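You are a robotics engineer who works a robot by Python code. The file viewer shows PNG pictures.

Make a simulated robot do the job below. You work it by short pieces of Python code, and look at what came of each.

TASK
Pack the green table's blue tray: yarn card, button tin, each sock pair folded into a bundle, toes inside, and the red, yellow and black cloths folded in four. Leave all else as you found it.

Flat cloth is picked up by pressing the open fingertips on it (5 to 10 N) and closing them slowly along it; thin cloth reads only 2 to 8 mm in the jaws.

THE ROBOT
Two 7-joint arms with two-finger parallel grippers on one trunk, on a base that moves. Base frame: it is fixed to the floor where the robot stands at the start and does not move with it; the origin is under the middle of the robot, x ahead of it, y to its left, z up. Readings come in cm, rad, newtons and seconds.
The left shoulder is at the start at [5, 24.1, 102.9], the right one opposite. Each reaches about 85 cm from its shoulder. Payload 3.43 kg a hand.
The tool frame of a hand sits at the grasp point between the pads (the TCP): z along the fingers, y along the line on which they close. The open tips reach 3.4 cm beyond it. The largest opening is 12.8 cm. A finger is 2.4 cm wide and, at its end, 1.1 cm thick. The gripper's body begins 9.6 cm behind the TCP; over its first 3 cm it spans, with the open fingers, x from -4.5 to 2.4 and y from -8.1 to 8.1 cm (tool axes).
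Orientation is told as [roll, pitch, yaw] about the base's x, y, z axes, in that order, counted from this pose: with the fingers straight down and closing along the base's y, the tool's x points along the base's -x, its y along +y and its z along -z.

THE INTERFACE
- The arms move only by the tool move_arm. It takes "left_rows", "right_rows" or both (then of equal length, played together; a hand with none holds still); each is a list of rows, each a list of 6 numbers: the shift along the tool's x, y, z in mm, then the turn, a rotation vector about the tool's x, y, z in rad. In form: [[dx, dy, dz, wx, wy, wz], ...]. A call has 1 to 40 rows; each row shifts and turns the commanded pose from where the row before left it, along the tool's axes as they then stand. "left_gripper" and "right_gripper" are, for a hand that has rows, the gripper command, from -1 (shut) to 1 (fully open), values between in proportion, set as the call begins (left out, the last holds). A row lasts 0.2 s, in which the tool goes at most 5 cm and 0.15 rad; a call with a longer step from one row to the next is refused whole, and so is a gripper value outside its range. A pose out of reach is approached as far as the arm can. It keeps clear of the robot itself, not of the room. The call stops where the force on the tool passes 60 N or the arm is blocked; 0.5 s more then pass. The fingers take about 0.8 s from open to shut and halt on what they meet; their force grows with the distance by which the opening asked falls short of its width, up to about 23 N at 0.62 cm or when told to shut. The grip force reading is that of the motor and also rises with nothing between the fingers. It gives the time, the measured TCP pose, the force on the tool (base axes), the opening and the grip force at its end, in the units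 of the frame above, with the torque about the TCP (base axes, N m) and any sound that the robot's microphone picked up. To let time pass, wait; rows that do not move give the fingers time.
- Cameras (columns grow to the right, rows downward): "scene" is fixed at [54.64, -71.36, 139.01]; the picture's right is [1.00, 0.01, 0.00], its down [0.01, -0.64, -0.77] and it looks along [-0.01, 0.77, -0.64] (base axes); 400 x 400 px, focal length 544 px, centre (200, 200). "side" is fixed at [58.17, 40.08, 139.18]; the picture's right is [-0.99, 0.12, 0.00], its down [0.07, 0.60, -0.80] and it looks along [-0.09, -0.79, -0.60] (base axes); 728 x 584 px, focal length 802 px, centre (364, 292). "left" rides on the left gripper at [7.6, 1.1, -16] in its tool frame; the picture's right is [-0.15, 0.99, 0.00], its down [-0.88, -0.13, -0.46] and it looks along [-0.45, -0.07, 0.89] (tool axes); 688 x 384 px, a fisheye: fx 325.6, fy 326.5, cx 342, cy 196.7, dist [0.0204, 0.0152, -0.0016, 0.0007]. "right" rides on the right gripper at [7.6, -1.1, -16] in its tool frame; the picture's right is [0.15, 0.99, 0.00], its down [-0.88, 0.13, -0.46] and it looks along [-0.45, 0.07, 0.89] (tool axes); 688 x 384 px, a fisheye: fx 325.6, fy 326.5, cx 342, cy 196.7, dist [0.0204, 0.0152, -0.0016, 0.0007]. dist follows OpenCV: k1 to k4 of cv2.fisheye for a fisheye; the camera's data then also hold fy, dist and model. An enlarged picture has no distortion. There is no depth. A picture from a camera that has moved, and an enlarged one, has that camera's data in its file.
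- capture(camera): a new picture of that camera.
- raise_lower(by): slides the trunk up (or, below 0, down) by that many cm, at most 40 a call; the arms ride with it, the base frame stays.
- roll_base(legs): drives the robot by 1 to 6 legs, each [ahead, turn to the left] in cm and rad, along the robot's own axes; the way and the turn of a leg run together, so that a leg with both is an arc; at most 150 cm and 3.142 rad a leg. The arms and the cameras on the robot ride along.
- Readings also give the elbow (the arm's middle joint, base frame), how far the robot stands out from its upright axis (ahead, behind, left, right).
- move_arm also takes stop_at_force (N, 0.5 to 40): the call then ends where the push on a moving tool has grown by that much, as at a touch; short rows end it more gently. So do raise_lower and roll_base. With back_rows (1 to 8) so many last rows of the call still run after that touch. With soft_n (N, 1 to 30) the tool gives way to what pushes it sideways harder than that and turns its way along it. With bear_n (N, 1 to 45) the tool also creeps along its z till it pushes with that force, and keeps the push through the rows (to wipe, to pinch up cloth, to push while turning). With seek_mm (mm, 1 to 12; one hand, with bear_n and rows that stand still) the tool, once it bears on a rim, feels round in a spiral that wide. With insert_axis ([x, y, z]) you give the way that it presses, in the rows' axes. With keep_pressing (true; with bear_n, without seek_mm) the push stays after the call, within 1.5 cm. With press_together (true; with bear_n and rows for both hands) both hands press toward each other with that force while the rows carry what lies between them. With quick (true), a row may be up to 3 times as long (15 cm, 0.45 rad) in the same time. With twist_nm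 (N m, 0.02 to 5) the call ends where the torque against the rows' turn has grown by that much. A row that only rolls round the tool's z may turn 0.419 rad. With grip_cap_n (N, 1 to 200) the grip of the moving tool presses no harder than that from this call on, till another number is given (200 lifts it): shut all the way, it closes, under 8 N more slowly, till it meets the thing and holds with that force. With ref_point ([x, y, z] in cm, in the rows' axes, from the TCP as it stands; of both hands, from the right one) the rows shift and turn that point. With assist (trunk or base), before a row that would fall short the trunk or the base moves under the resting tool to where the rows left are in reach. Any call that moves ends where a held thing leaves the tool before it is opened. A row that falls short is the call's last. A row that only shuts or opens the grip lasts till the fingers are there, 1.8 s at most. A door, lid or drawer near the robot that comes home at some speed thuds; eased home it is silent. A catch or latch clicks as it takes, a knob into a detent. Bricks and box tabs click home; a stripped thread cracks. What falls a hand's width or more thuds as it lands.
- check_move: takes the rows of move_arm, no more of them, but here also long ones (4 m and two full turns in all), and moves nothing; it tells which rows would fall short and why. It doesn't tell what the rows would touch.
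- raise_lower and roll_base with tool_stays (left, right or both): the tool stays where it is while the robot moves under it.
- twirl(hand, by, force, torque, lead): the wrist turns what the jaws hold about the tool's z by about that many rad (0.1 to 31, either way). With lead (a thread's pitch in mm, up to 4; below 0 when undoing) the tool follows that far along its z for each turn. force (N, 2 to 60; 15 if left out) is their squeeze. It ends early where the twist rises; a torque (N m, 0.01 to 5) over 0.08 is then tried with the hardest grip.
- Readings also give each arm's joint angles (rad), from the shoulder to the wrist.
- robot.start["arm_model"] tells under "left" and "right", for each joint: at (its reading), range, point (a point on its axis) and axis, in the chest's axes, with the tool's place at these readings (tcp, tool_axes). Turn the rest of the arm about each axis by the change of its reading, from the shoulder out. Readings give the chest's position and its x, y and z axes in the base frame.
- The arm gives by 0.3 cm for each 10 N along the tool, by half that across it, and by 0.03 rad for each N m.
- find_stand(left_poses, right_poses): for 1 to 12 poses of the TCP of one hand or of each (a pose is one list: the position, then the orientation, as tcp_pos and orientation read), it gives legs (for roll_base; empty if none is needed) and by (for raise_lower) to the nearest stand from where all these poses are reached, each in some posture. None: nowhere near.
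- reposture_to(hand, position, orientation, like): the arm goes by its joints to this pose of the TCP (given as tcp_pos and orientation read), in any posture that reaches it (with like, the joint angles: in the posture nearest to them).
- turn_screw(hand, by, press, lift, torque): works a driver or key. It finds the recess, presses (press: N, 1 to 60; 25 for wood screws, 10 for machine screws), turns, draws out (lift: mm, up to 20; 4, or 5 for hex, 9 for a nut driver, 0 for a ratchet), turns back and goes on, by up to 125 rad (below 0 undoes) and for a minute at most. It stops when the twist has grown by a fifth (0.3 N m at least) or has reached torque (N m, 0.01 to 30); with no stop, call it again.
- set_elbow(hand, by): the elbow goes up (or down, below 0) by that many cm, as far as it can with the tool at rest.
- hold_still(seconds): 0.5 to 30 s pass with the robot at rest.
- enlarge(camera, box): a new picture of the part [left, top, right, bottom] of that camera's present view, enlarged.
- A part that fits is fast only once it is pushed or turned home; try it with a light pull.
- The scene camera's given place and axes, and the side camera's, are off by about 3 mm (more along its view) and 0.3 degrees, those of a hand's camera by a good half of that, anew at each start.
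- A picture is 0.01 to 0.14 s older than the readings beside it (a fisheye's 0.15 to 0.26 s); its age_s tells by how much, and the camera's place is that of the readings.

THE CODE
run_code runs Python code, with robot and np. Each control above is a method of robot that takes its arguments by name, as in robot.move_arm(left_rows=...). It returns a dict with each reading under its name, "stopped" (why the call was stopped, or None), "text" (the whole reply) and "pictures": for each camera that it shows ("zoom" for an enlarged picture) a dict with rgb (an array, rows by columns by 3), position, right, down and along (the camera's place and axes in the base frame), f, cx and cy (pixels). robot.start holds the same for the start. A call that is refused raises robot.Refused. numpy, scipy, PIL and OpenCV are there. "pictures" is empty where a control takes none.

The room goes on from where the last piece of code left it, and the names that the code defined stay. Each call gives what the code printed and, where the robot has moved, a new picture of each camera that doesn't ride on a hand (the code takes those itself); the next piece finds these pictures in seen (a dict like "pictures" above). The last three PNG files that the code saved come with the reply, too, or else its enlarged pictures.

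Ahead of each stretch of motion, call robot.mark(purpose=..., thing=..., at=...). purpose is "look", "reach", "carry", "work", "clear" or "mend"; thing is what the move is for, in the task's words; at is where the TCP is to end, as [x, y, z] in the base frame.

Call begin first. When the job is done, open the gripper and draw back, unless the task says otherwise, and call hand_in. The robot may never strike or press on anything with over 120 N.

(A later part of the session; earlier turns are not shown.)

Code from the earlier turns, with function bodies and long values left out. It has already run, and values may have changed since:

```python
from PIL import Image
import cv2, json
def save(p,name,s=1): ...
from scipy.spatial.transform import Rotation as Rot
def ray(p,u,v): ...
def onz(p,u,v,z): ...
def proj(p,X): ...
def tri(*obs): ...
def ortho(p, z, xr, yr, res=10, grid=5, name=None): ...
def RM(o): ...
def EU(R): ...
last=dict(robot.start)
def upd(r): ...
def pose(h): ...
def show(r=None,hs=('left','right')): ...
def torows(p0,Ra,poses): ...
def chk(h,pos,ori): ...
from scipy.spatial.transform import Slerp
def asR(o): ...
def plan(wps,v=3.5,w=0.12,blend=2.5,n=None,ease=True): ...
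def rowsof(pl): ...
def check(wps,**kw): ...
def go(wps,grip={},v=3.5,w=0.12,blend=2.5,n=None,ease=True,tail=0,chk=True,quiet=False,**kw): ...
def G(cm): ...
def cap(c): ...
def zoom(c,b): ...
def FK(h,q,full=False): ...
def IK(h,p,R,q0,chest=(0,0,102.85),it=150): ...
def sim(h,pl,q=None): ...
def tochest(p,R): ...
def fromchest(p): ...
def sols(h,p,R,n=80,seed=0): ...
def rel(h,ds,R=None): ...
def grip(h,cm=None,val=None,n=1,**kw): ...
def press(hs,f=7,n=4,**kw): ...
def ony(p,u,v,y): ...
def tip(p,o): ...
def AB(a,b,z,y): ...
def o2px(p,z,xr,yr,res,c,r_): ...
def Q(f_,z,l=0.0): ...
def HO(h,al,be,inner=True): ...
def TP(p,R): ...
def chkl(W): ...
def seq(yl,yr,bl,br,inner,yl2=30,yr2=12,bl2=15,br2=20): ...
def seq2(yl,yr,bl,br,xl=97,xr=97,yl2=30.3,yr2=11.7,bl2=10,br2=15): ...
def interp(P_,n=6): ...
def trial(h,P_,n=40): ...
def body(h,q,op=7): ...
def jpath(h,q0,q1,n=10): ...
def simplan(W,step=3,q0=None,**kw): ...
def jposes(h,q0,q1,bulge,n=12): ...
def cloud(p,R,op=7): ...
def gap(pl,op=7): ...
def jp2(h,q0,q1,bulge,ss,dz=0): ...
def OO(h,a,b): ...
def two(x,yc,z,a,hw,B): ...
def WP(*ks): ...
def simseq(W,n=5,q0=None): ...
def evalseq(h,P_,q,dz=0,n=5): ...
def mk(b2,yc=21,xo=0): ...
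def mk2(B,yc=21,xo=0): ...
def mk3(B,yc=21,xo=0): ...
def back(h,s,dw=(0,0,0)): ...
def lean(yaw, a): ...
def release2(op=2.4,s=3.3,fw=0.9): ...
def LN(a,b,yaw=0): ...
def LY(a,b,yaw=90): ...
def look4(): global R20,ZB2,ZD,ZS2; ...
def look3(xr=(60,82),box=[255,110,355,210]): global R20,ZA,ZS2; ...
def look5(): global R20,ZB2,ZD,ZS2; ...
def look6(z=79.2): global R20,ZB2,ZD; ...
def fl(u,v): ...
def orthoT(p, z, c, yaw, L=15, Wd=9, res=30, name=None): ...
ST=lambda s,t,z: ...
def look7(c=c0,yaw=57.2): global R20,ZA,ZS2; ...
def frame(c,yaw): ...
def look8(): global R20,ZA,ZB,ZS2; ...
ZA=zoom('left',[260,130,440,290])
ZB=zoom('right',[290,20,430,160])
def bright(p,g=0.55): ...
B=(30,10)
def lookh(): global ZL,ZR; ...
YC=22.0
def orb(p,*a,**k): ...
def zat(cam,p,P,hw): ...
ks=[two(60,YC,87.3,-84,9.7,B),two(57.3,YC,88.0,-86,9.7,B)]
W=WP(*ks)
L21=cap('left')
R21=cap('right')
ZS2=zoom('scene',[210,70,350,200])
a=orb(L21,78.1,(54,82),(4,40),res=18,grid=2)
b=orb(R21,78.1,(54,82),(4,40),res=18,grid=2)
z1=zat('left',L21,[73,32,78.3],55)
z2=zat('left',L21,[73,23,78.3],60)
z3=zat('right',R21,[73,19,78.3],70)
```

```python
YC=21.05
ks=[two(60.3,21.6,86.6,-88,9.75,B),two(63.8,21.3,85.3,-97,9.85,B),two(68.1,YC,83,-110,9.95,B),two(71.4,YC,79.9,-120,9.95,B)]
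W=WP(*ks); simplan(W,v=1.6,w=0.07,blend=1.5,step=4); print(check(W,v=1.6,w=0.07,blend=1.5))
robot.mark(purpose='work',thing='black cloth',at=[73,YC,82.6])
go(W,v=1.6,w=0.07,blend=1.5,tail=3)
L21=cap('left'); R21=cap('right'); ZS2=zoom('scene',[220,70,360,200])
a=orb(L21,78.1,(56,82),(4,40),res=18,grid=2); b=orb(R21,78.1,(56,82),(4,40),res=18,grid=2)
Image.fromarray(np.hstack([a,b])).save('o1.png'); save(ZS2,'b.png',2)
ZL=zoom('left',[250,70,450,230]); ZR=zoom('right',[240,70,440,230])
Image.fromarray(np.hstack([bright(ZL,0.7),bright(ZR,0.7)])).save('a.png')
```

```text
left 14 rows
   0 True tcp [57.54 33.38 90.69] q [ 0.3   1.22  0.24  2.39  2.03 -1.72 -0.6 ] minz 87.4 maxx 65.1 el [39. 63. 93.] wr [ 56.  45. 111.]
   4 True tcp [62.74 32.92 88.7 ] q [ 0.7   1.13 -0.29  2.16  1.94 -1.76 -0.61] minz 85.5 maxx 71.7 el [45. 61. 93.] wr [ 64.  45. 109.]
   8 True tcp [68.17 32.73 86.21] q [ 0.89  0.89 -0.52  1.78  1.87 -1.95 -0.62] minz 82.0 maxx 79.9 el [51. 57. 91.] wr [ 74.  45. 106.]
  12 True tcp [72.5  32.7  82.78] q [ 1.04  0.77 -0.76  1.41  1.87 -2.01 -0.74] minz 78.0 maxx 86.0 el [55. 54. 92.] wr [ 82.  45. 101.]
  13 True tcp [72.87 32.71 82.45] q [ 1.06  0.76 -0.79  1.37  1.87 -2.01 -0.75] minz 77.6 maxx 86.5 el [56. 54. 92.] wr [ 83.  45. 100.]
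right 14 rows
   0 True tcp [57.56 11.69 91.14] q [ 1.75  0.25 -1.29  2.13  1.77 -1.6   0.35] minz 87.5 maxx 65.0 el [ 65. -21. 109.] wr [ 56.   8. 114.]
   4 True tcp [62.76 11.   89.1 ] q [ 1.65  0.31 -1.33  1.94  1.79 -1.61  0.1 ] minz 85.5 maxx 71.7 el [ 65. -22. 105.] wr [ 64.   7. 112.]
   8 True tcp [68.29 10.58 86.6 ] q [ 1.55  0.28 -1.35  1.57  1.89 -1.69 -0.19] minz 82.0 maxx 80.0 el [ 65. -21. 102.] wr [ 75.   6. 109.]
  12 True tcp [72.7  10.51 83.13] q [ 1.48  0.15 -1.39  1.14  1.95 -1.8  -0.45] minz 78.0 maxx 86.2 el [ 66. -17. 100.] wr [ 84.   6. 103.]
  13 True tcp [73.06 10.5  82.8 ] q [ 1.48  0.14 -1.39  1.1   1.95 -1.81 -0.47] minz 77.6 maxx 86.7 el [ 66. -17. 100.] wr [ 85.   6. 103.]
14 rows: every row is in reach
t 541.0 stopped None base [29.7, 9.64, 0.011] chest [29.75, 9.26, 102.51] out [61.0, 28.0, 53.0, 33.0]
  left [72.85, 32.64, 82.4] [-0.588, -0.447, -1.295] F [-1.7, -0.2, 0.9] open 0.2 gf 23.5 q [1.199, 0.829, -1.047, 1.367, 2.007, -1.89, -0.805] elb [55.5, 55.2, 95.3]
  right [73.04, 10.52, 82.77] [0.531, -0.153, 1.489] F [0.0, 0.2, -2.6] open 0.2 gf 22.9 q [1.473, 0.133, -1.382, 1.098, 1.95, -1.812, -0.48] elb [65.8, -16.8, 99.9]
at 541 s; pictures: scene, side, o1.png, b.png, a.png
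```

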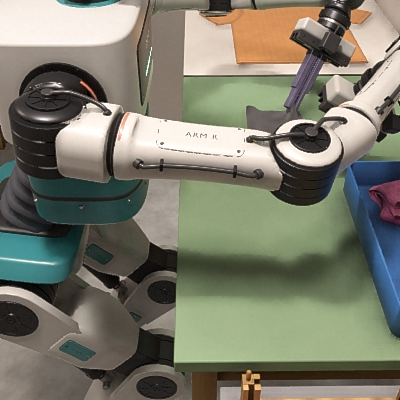

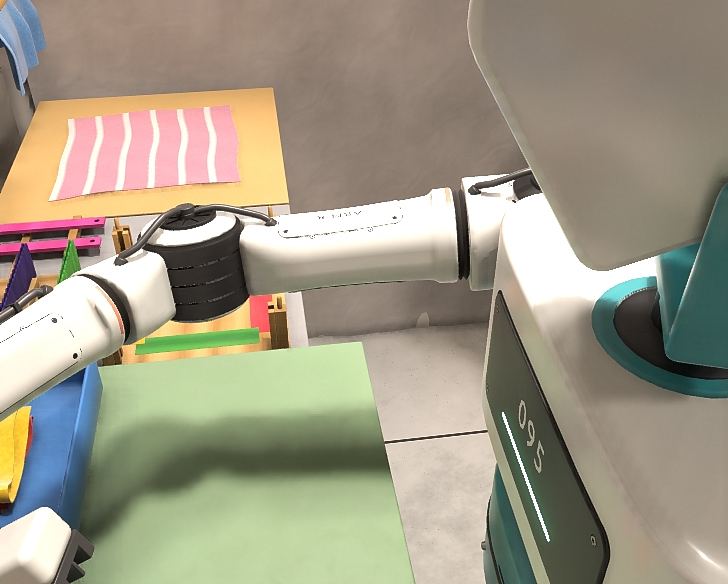

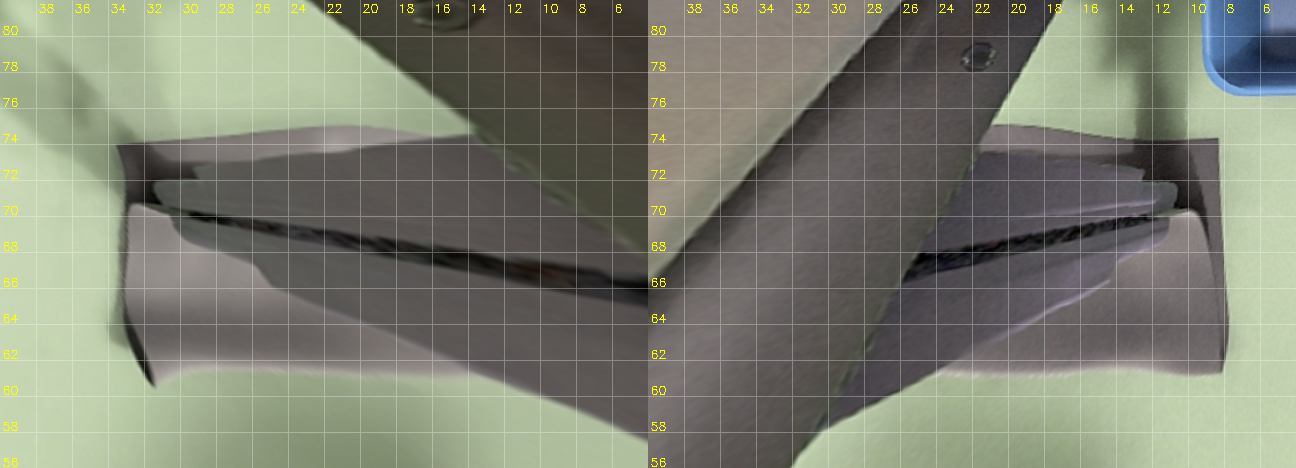

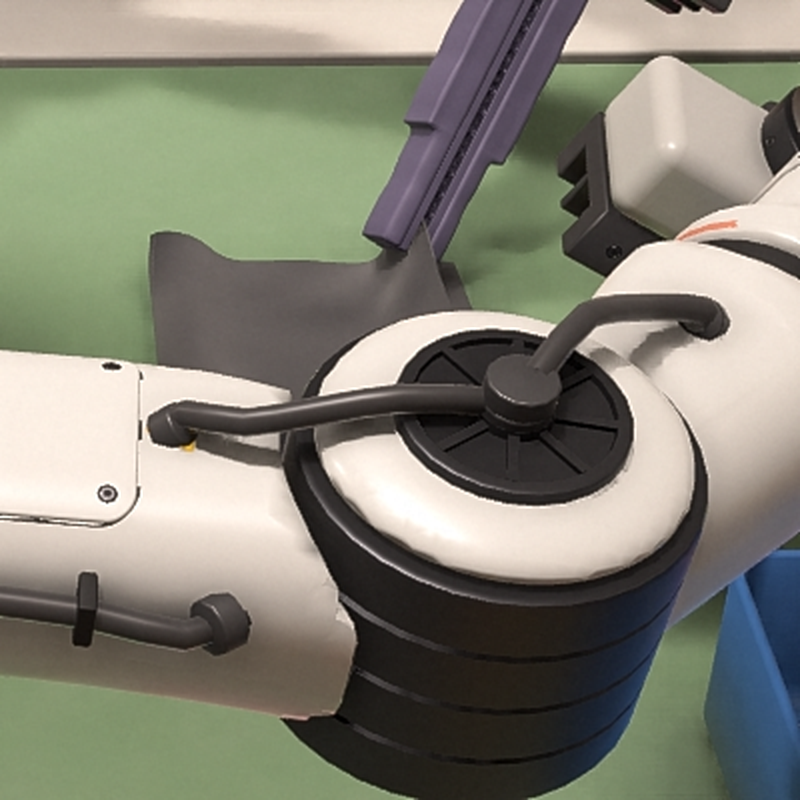

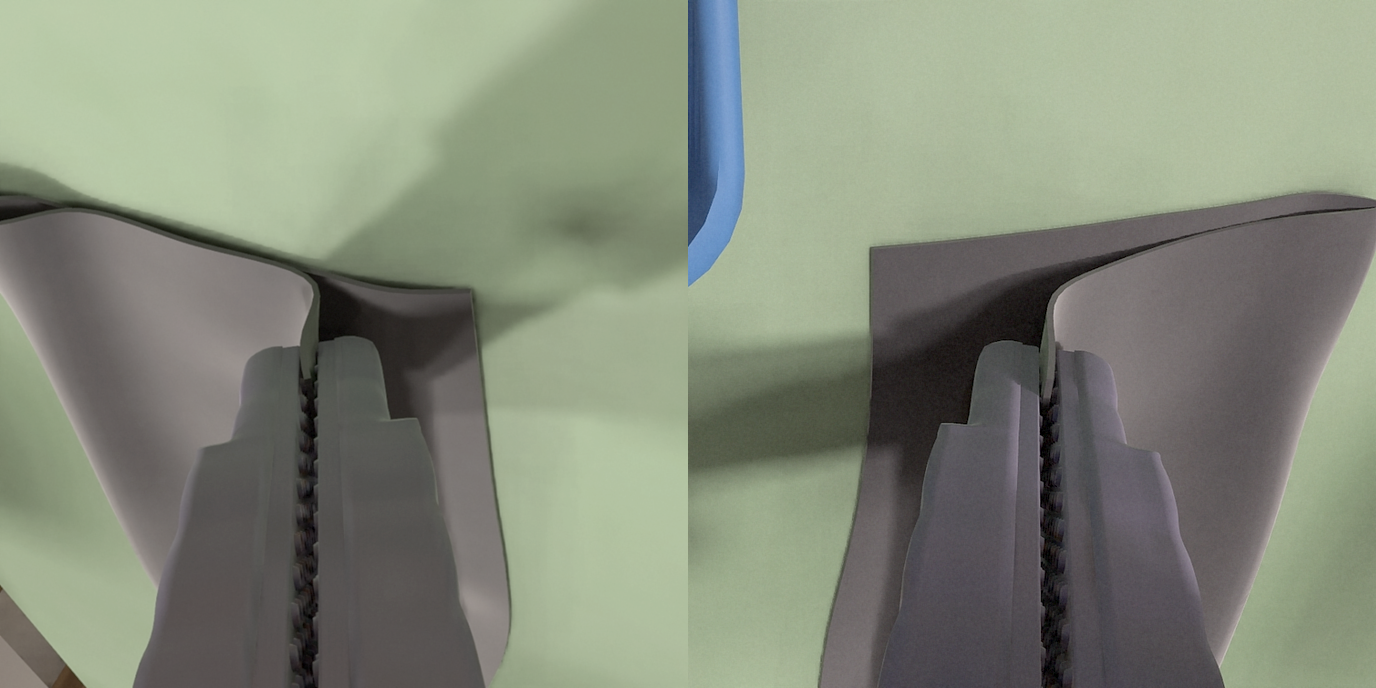

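```python
robot.mark(purpose='clear',thing='black cloth',at=[75.5,YC,85.5])
release2()
L21=cap('left'); R21=cap('right')
a=orb(L21,78.1,(56,82),(4,40),res=22,grid=2); b=orb(R21,78.1,(56,82),(4,40),res=22,grid=2)
Image.fromarray(np.hstack([a,b])).save('o1.png')
ZL=zoom('left',[240,70,460,250]); ZR=zoom('right',[230,70,450,250])
Image.fromarray(np.hstack([bright(ZL,0.7),bright(ZR,0.7)])).save('a.png')
```

```text
t 543.7 stopped None base [29.7, 9.64, 0.011] chest [29.74, 9.26, 102.38] out [63.0, 28.0, 52.0, 32.0]
  left [75.2, 34.24, 84.92] [-0.588, -0.447, -1.295] F [-0.6, 0.8, -0.1] open 2.38 gf 0.0 q [1.365, 0.803, -1.199, 1.211, 2.077, -1.925, -0.885] elb [57.0, 54.6, 98.4]
  right [75.54, 9.96, 85.52] [0.531, -0.153, 1.489] F [0.3, -0.5, -2.4] open 2.41 gf 0.1 q [1.536, 0.079, -1.367, 0.929, 1.957, -1.892, -0.56] elb [66.0, -15.1, 101.7]
at 544 s; pictures: scene, side, o1.png, a.png
```

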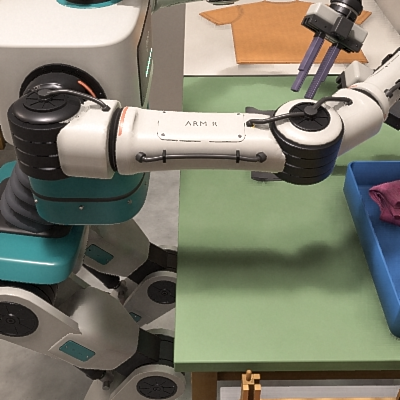

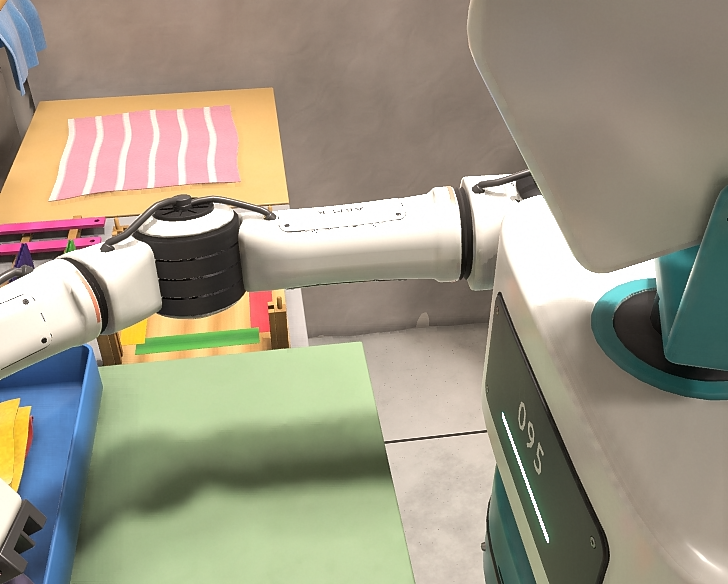

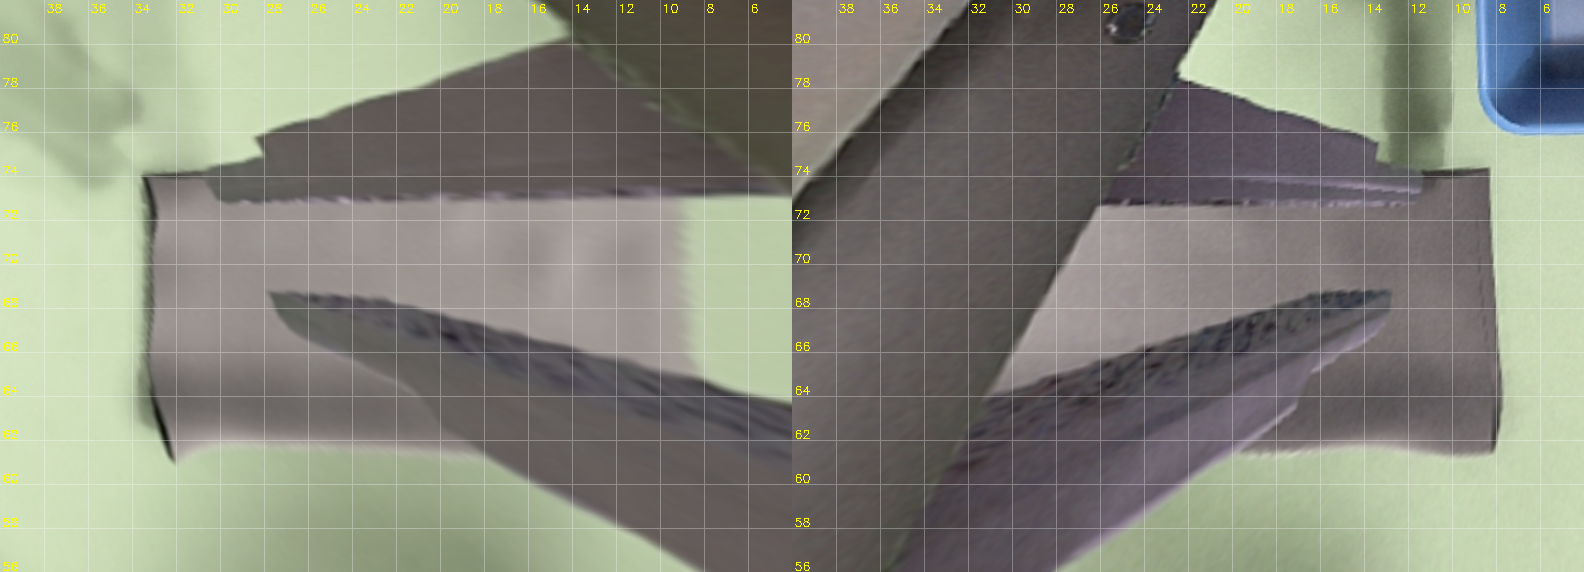

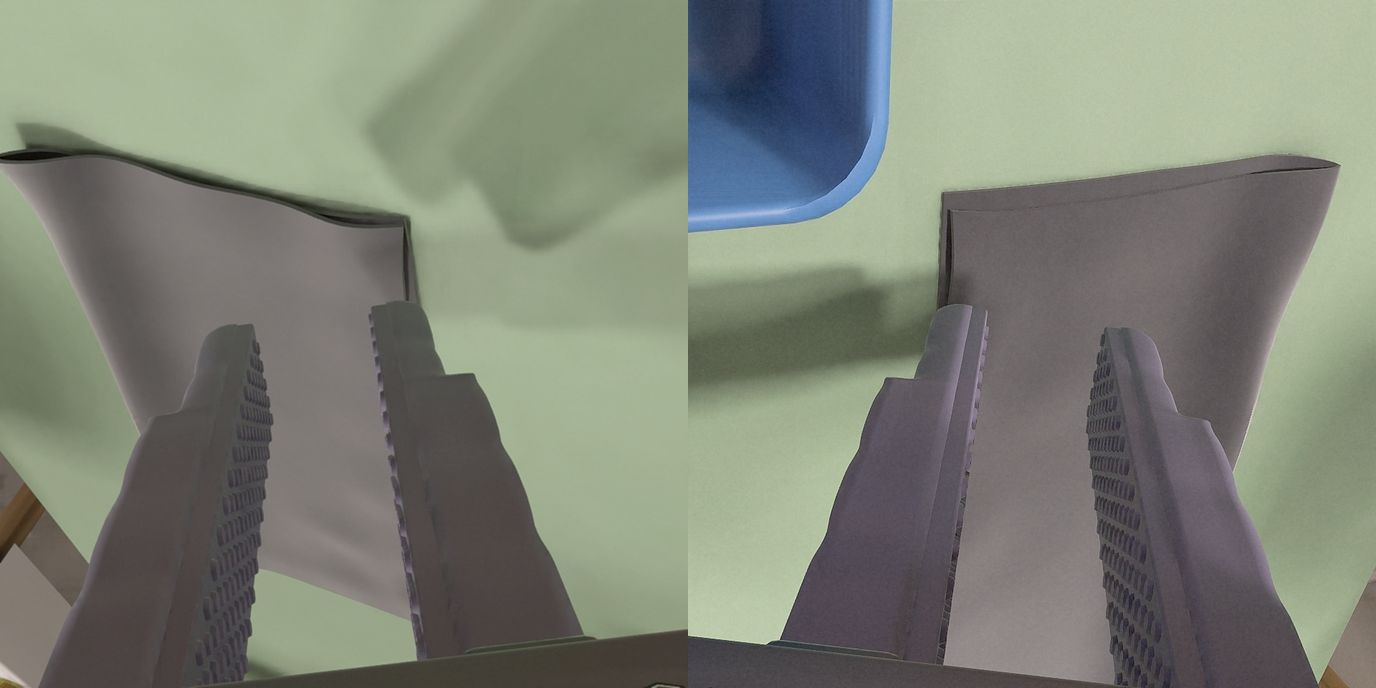

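```python
Rmid=Slerp([0,1],Rot.from_matrix([pose('right')[1],LY(0,0,180)]))([0.5]).as_matrix()[0]
W={'right':[([71.8,15.5,86.2],Rmid),([68.1,21.0,83.8],LY(0,0,180))],
   'left':[([74.5,39.5,89.5],OO('left',-103,26)),([72.8,43.3,92.1],OO('left',-86,22))]}
pl=plan(W,v=2.5,w=0.125,blend=2); print(gap(pl,op=6).round(0)); simplan(W,v=2.5,w=0.125,blend=2,step=4); print(check(W,v=2.5,w=0.125,blend=2))
robot.mark(purpose='reach',thing='black cloth',at=[68.1,21.0,81.6])
go(W,grip={'left':G(6),'right':G(6)},v=2.5,w=0.125,blend=2,tail=2)
c2=pose('right')[0]; yw=np.degrees(last['right_orientation'][2]); print(c2,yw)
def brp(p,g=0.7):
    q=dict(p); q['rgb']=bright(p,g); return q
R20=cap('right'); ZS2=zoom('scene',[225,85,335,195]); L21=cap('left')
f=orthoT(brp(R20),78.25,c2,yw,res=40); e=orthoT(brp(L21),78.25,c2,yw,res=40)
Image.fromarray(np.vstack([f,e])).save('o1.png'); Image.fromarray(cv2.resize(bright(ZS2,0.7),(800,800))).save('b.png')
```

```text
[22. 21. 20. 19. 18. 17. 16. 15. 14. 14. 13. 13. 13. 13. 14. 14.]
right 16 rows
   0 True tcp [75.37 10.22 85.55] q [ 1.54  0.07 -1.37  0.93  1.95 -1.89 -0.59] minz 80.4 maxx 88.8 el [ 66. -15. 102.] wr [ 87.   6. 106.]
   4 True tcp [73.4  13.14 85.91] q [ 1.57 -0.02 -1.38  1.01  1.87 -1.9  -0.88] minz 81.2 maxx 86.1 el [ 66. -12. 103.] wr [ 83.  12. 108.]
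   8 True tcp [71.28 16.28 85.86] q [ 1.6  -0.08 -1.39  1.15  1.77 -1.85 -1.18] minz 81.7 maxx 82.9 el [ 66. -10. 104.] wr [ 77.  17. 109.]
  12 True tcp [69.17 19.41 84.49] q [ 1.6  -0.12 -1.42  1.32  1.64 -1.76 -1.46] minz 80.9 maxx 80.2 el [ 65.  -9. 104.] wr [ 71.  20. 108.]
  15 True tcp [68.1 21.  83.8] q [ 1.6  -0.13 -1.44  1.41  1.58 -1.7  -1.6 ] minz 80.4 maxx 78.1 el [ 65.  -9. 104.] wr [ 68.  21. 107.]
left 16 rows
   0 True tcp [75.17 34.49 85.14] q [ 1.37  0.81 -1.2   1.22  2.07 -1.92 -0.89] minz 80.3 maxx 88.7 el [57. 55. 99.] wr [ 85.  46. 103.]
   4 True tcp [74.79 37.25 87.55] q [ 1.41  0.93 -1.16  1.36  2.02 -1.89 -0.92] minz 83.1 maxx 87.0 el [ 54.  57. 100.] wr [ 82.  48. 107.]
   8 True tcp [74.25 40.03 89.87] q [ 1.44  1.05 -1.12  1.5   1.98 -1.85 -0.97] minz 86.0 maxx 84.7 el [ 51.  60. 101.] wr [ 78.  50. 111.]
  12 True tcp [73.29 42.2  91.35] q [ 1.45  1.19 -1.07  1.65  1.93 -1.78 -1.01] minz 88.2 maxx 81.6 el [ 48.  62. 102.] wr [ 74.  51. 113.]
  15 True tcp [72.8 43.3 92.1] q [ 1.45  1.26 -1.05  1.72  1.91 -1.73 -1.04] minz 88.6 maxx 80.3 el [ 46.  62. 102.] wr [ 71.  52. 114.]
16 rows: every row is in reach
t 548.0 stopped None base [29.7, 9.64, 0.011] chest [29.74, 9.26, 102.46] out [49.0, 28.0, 60.0, 30.0]
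  right [68.16, 20.97, 83.86] [0.002, 0.002, 3.142] F [-0.8, 2.5, -1.4] open 5.98 gf 0.0 q [1.634, -0.124, -1.478, 1.407, 1.618, -1.665, -1.599] elb [65.3, -8.8, 104.6]
  left [72.8, 43.42, 92.06] [0.075, -0.389, -1.593] F [-1.4, -1.1, 0.8] open 5.98 gf 0.0 q [1.422, 1.258, -1.021, 1.721, 1.909, -1.735, -1.038] elb [45.6, 62.5, 101.8]
[68.16 20.97 83.86] 180.02333923010465
at 548 s; pictures: scene, side, o1.png, b.png
```

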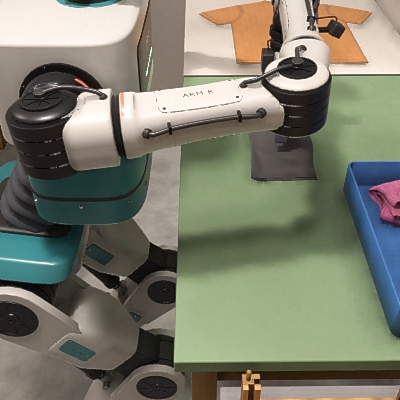

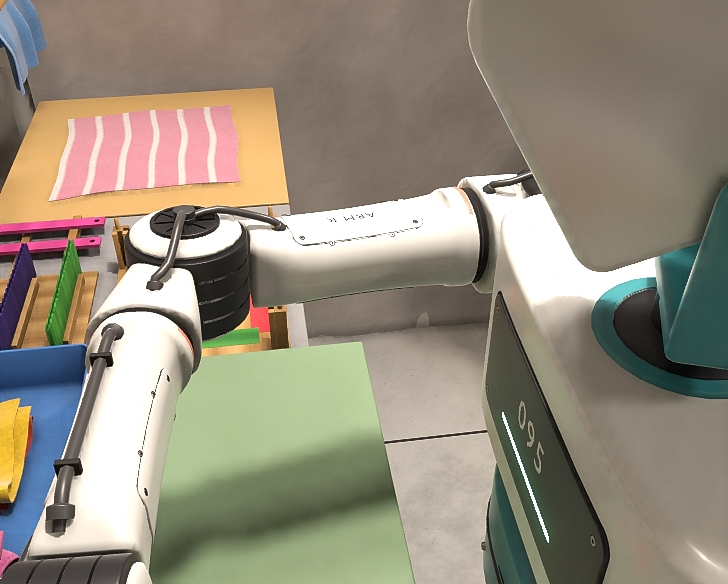

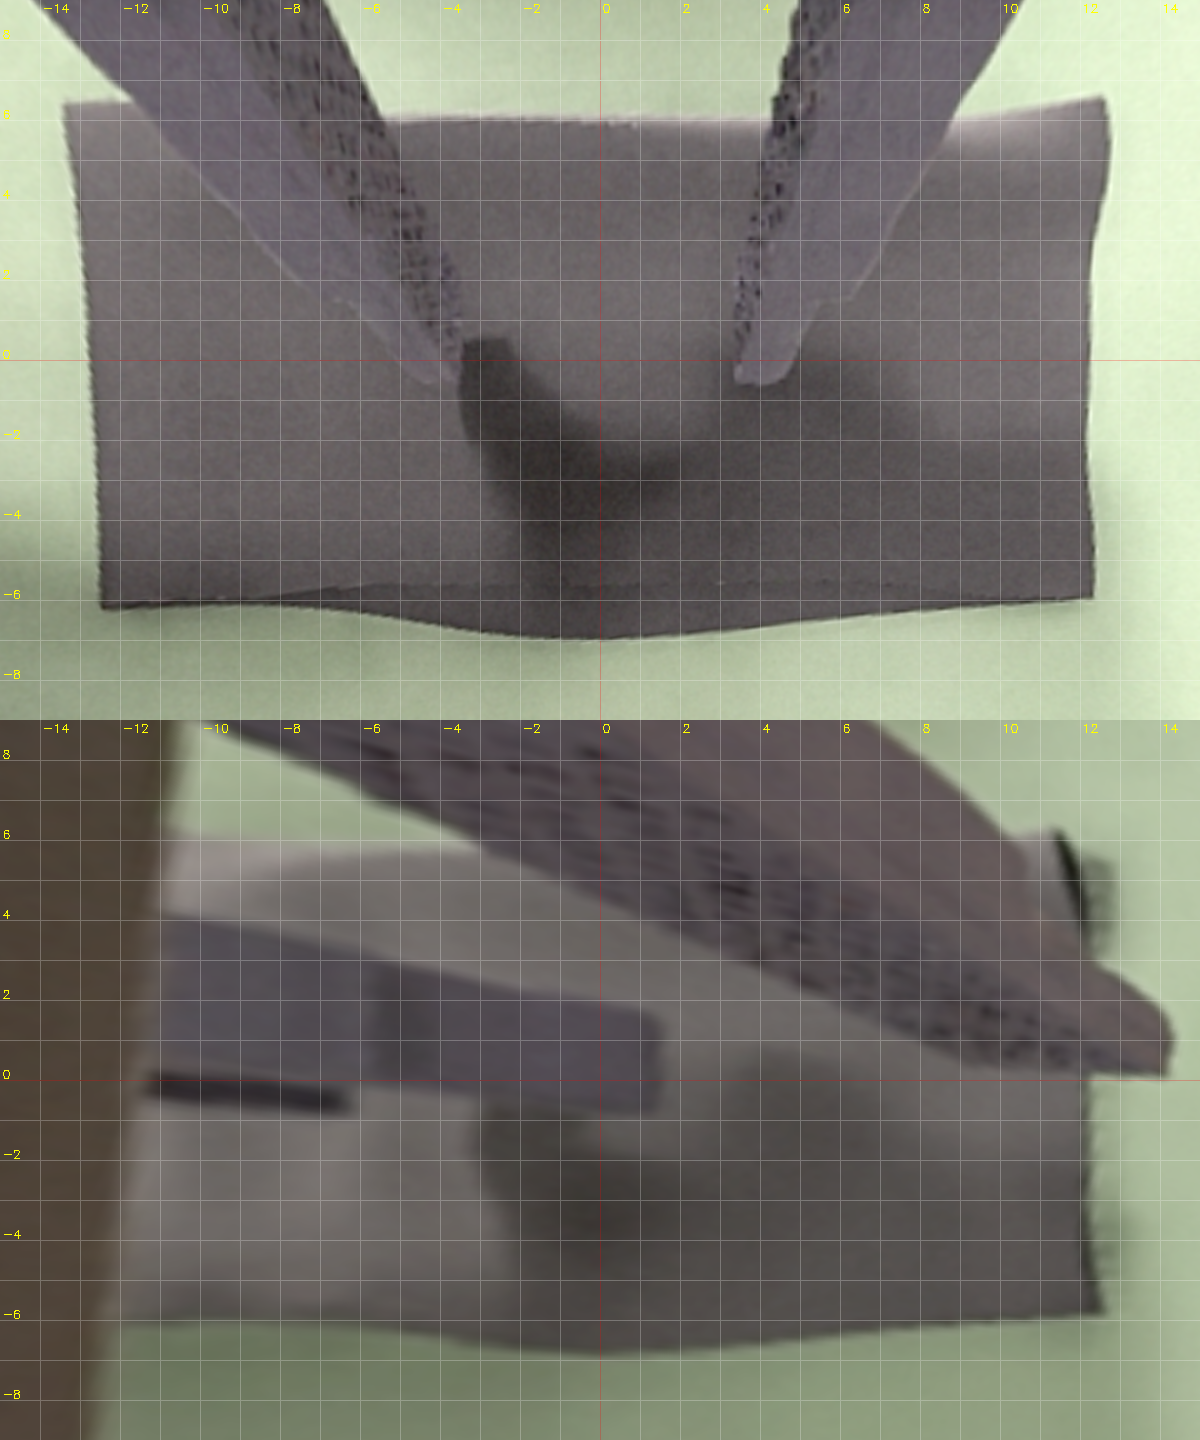

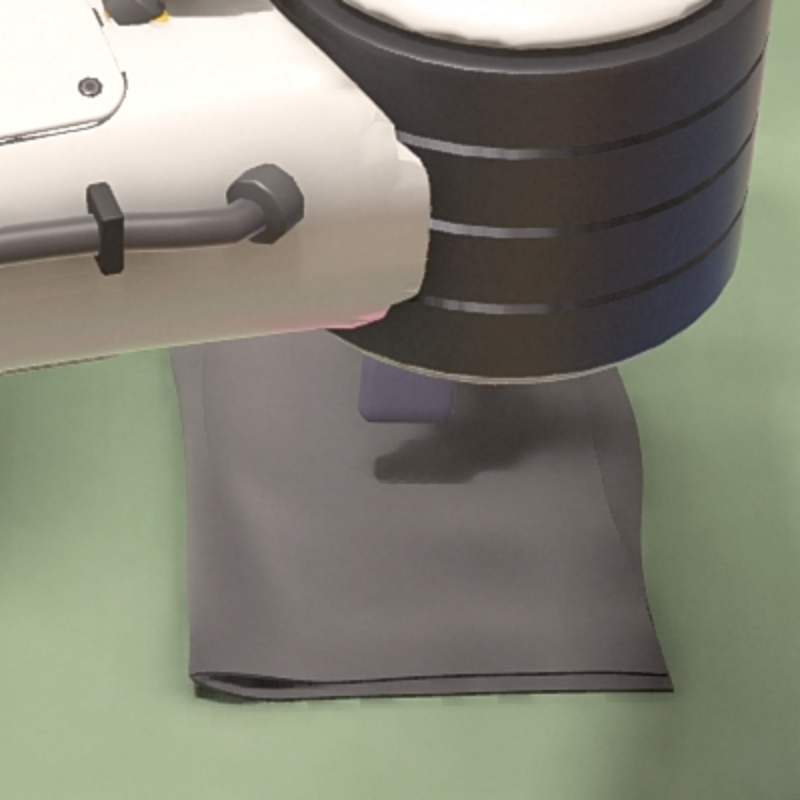

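```python
F2=frame(c2,yw)
robot.mark(purpose='work',thing='black cloth',at=F2(-0.17,0,81.6).round(1).tolist())
go({'right':[(F2(-0.17,0,81.85),LY(0,0,yw))]},n=3,quiet=True)
press('right',3.5,n=3)
r=upd(robot.move_arm(right_rows=[[0.]*6]*5,right_gripper=G(1.9),bear_n=3.5,grip_cap_n=7)); show(r,['right'])
def look9():
    global R20,ZA,ZS2,ZB
    R20=cap('right'); ZB=zoom('right',[260,30,440,220]); ZS2=zoom('scene',[240,125,330,190]); L=cap('left'); ZA=zat('left',L,[68,21,79],60)
    f=orthoT(brp(R20),78.25,c2,yw,res=30)
    Image.fromarray(np.vstack([f,cv2.resize(bright(ZB,0.6),(900,900))[0:800]])).save('c.png')
    Image.fromarray(np.hstack([bright(ZA,0.6),cv2.resize(bright(ZS2,0.6),(688,688))])).save('a.png')
look9()
```

```text
t 549.9 stopped None base [29.7, 9.64, 0.011] chest [29.72, 9.25, 102.5] out [49.0, 28.0, 60.0, 30.0]
  right [68.15, 20.85, 81.61] [0.0, 0.002, -3.142] F [0.2, 1.2, 3.6] open 5.98 gf 0.1 q [1.607, -0.115, -1.524, 1.422, 1.599, -1.62, -1.595] elb [65.4, -8.99, 103.7]
t 554.3 stopped None base [29.7, 9.64, 0.011] chest [29.71, 9.25, 102.5] out [49.0, 28.0, 60.0, 30.0]
  right [68.17, 20.82, 81.63] [-0.002, -0.002, -3.14] F [-0.2, 0.5, 3.5] open 1.97 gf 3.0 q [1.604, -0.113, -1.52, 1.422, 1.599, -1.62, -1.6] elb [65.4, -9.1, 103.6]
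at 554 s; pictures: scene, side, c.png, a.png
```

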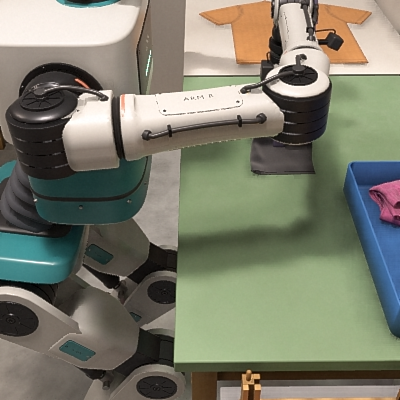

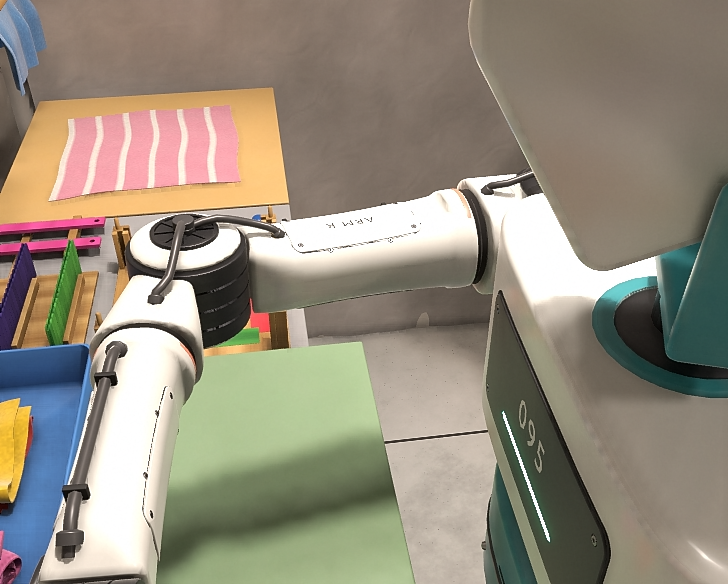

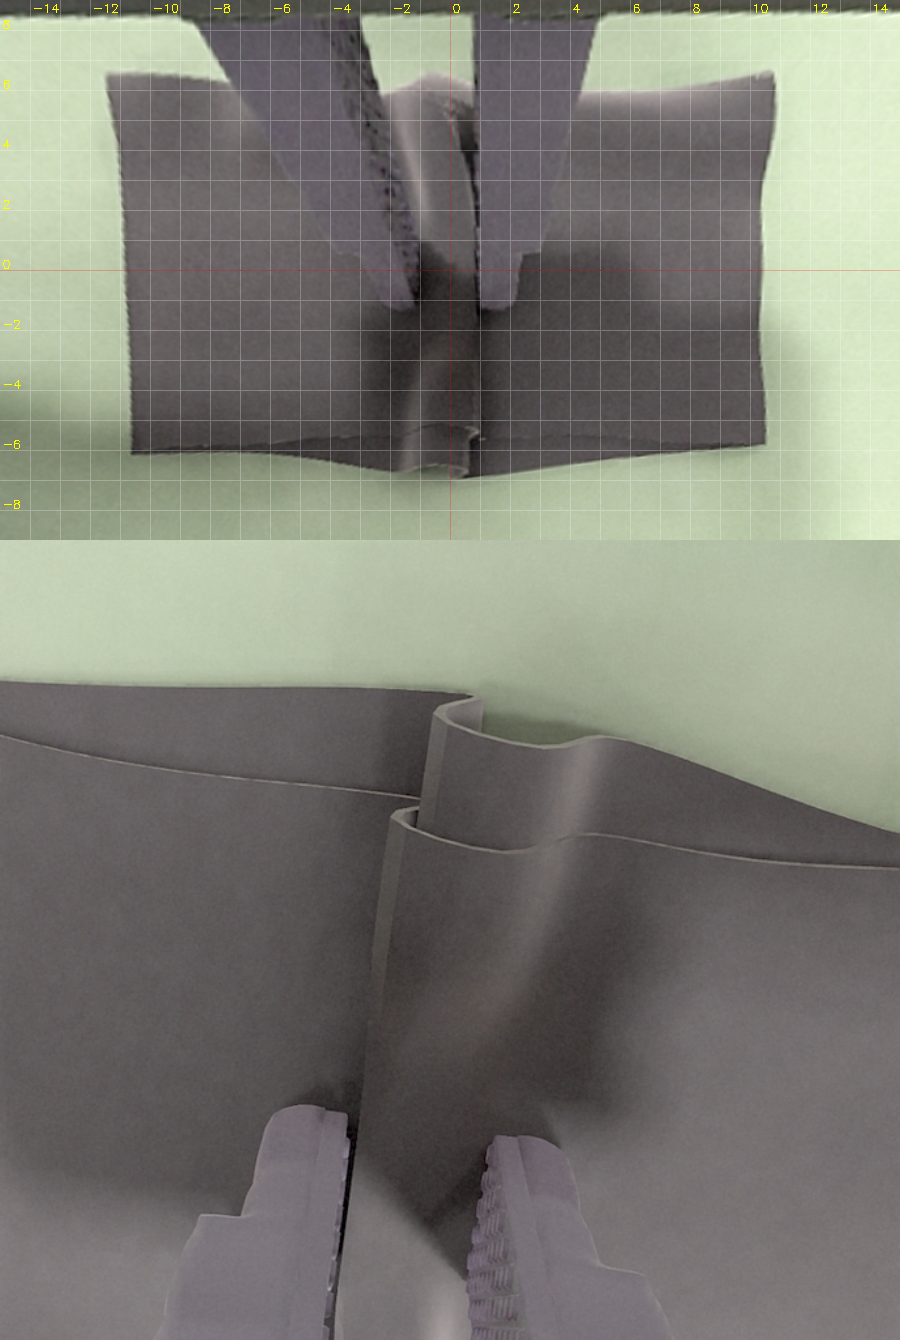

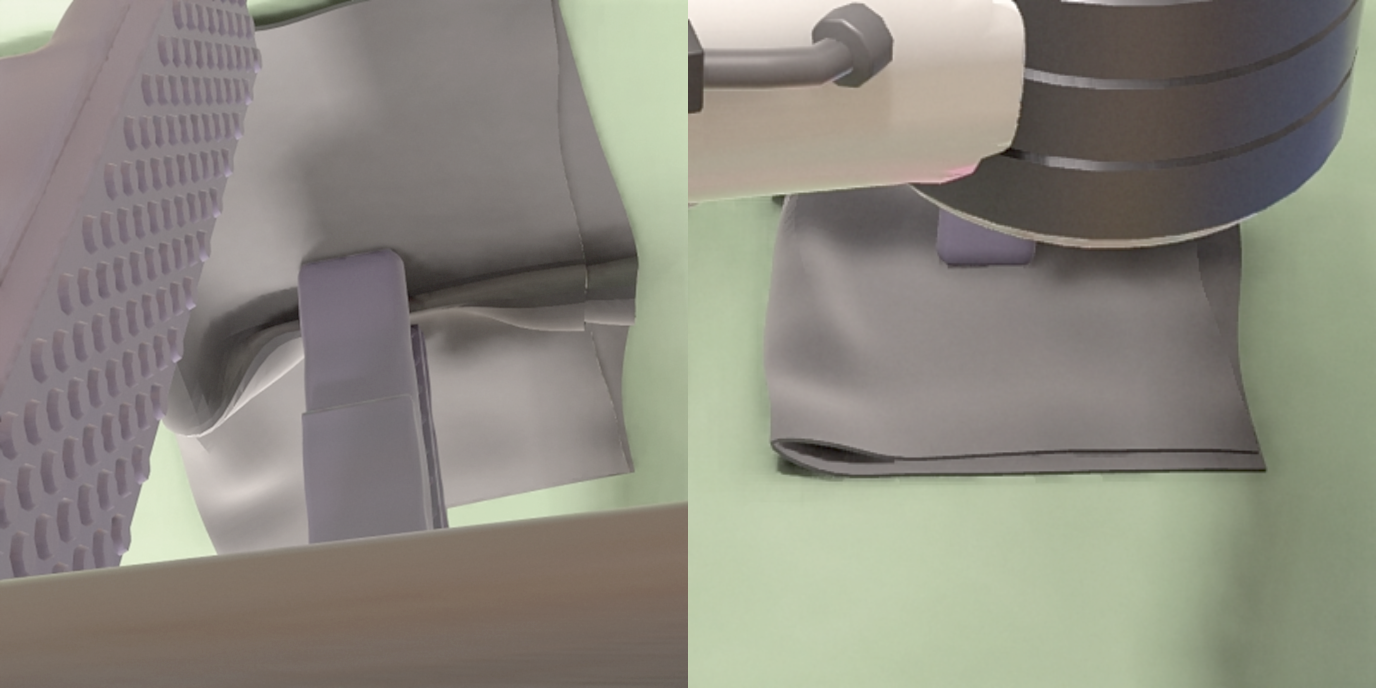

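```python
r=upd(robot.move_arm(right_rows=[[0.]*6]*4,right_gripper=-1,bear_n=2.5,grip_cap_n=7)); show(r,['right'])
look9()
```

```text
t 556.6 stopped None base [29.7, 9.64, 0.011] chest [29.72, 9.25, 102.49] out [49.0, 28.0, 60.0, 30.0]
  right [68.22, 20.78, 81.9] [0.003, -0.005, 3.136] F [-1.3, 1.0, 2.9] open 0.82 gf 9.4 q [1.609, -0.117, -1.515, 1.414, 1.604, -1.63, -1.597] elb [65.4, -9.0, 103.8]
at 557 s; pictures: scene, side, c.png, a.png
```

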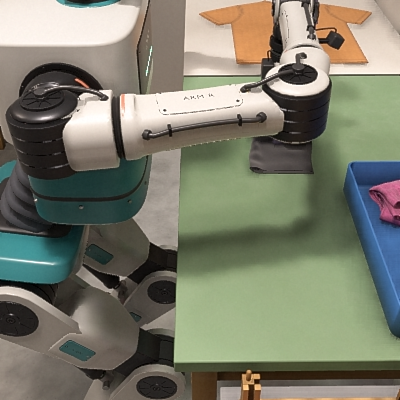

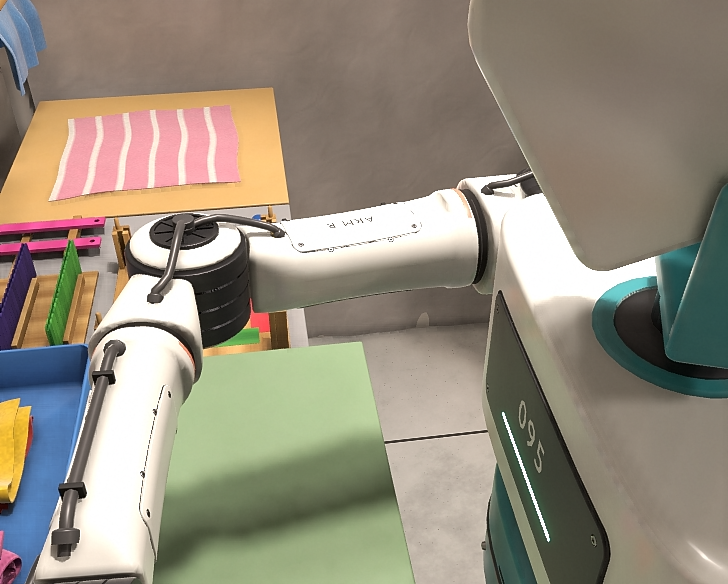

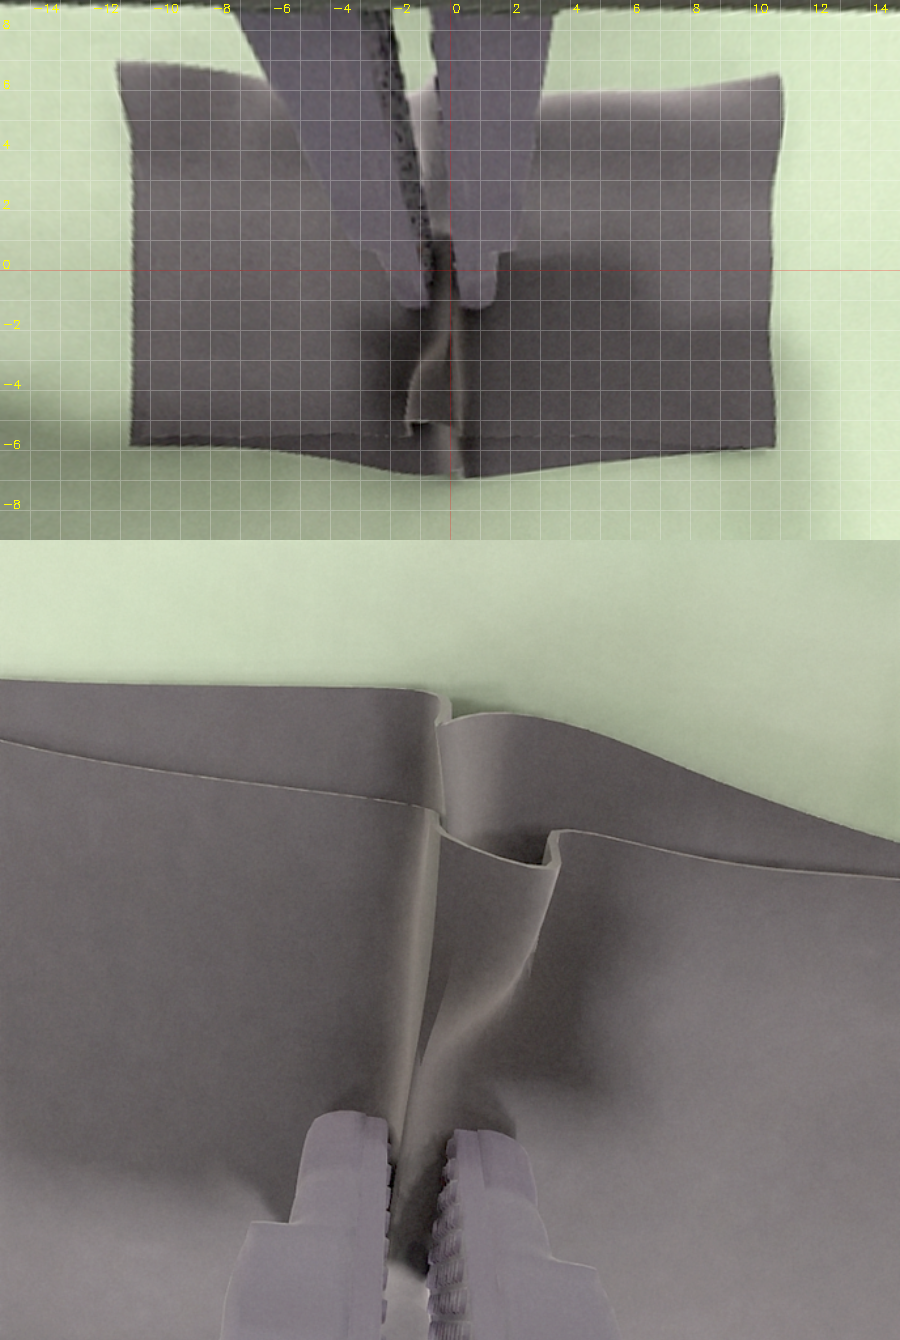

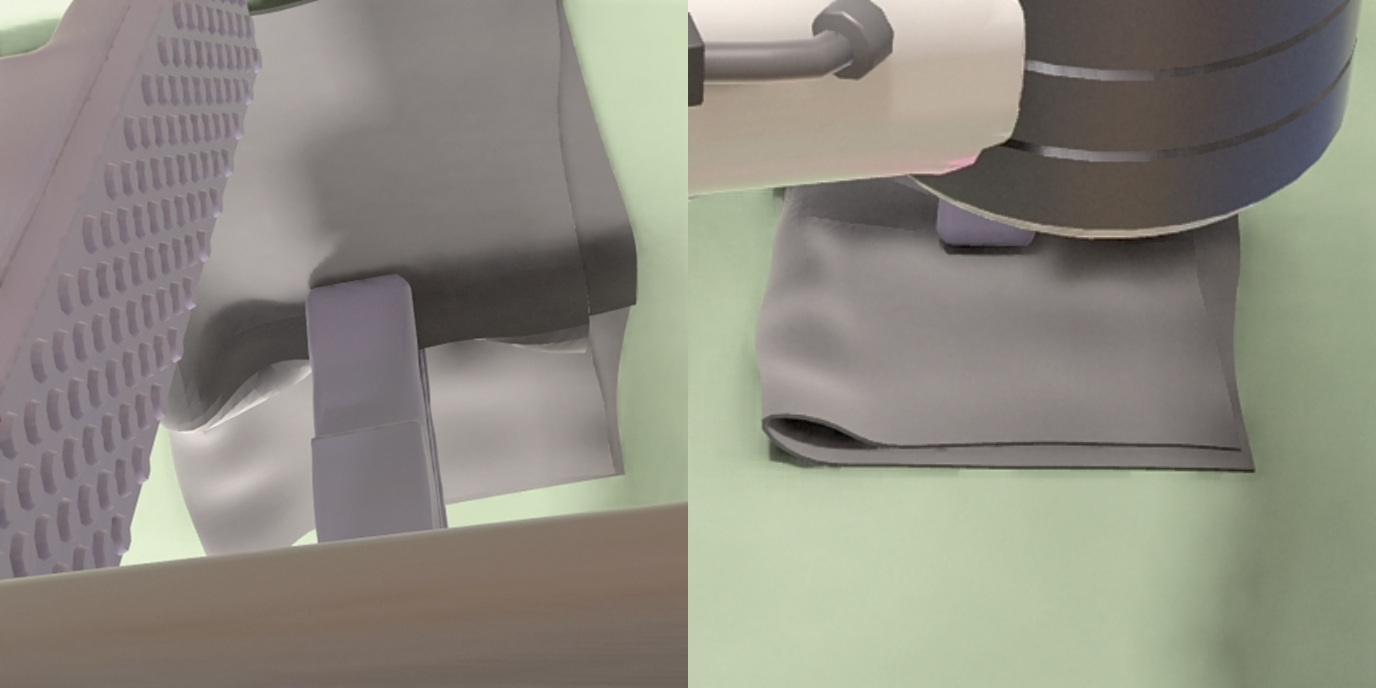

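```python
ZB=zoom('right',[310,110,390,250]); Image.fromarray(bright(ZB,0.5)).resize((900,900),Image.LANCZOS).save('a.png'); print(ZB['rgb'].shape)
ZB2=zoom('right',[300,50,400,150]); Image.fromarray(bright(ZB2,0.5)).resize((900,900),Image.LANCZOS).save('b.png')
```

```text
(688, 688, 3)
at 557 s; pictures: a.png, b.png
```

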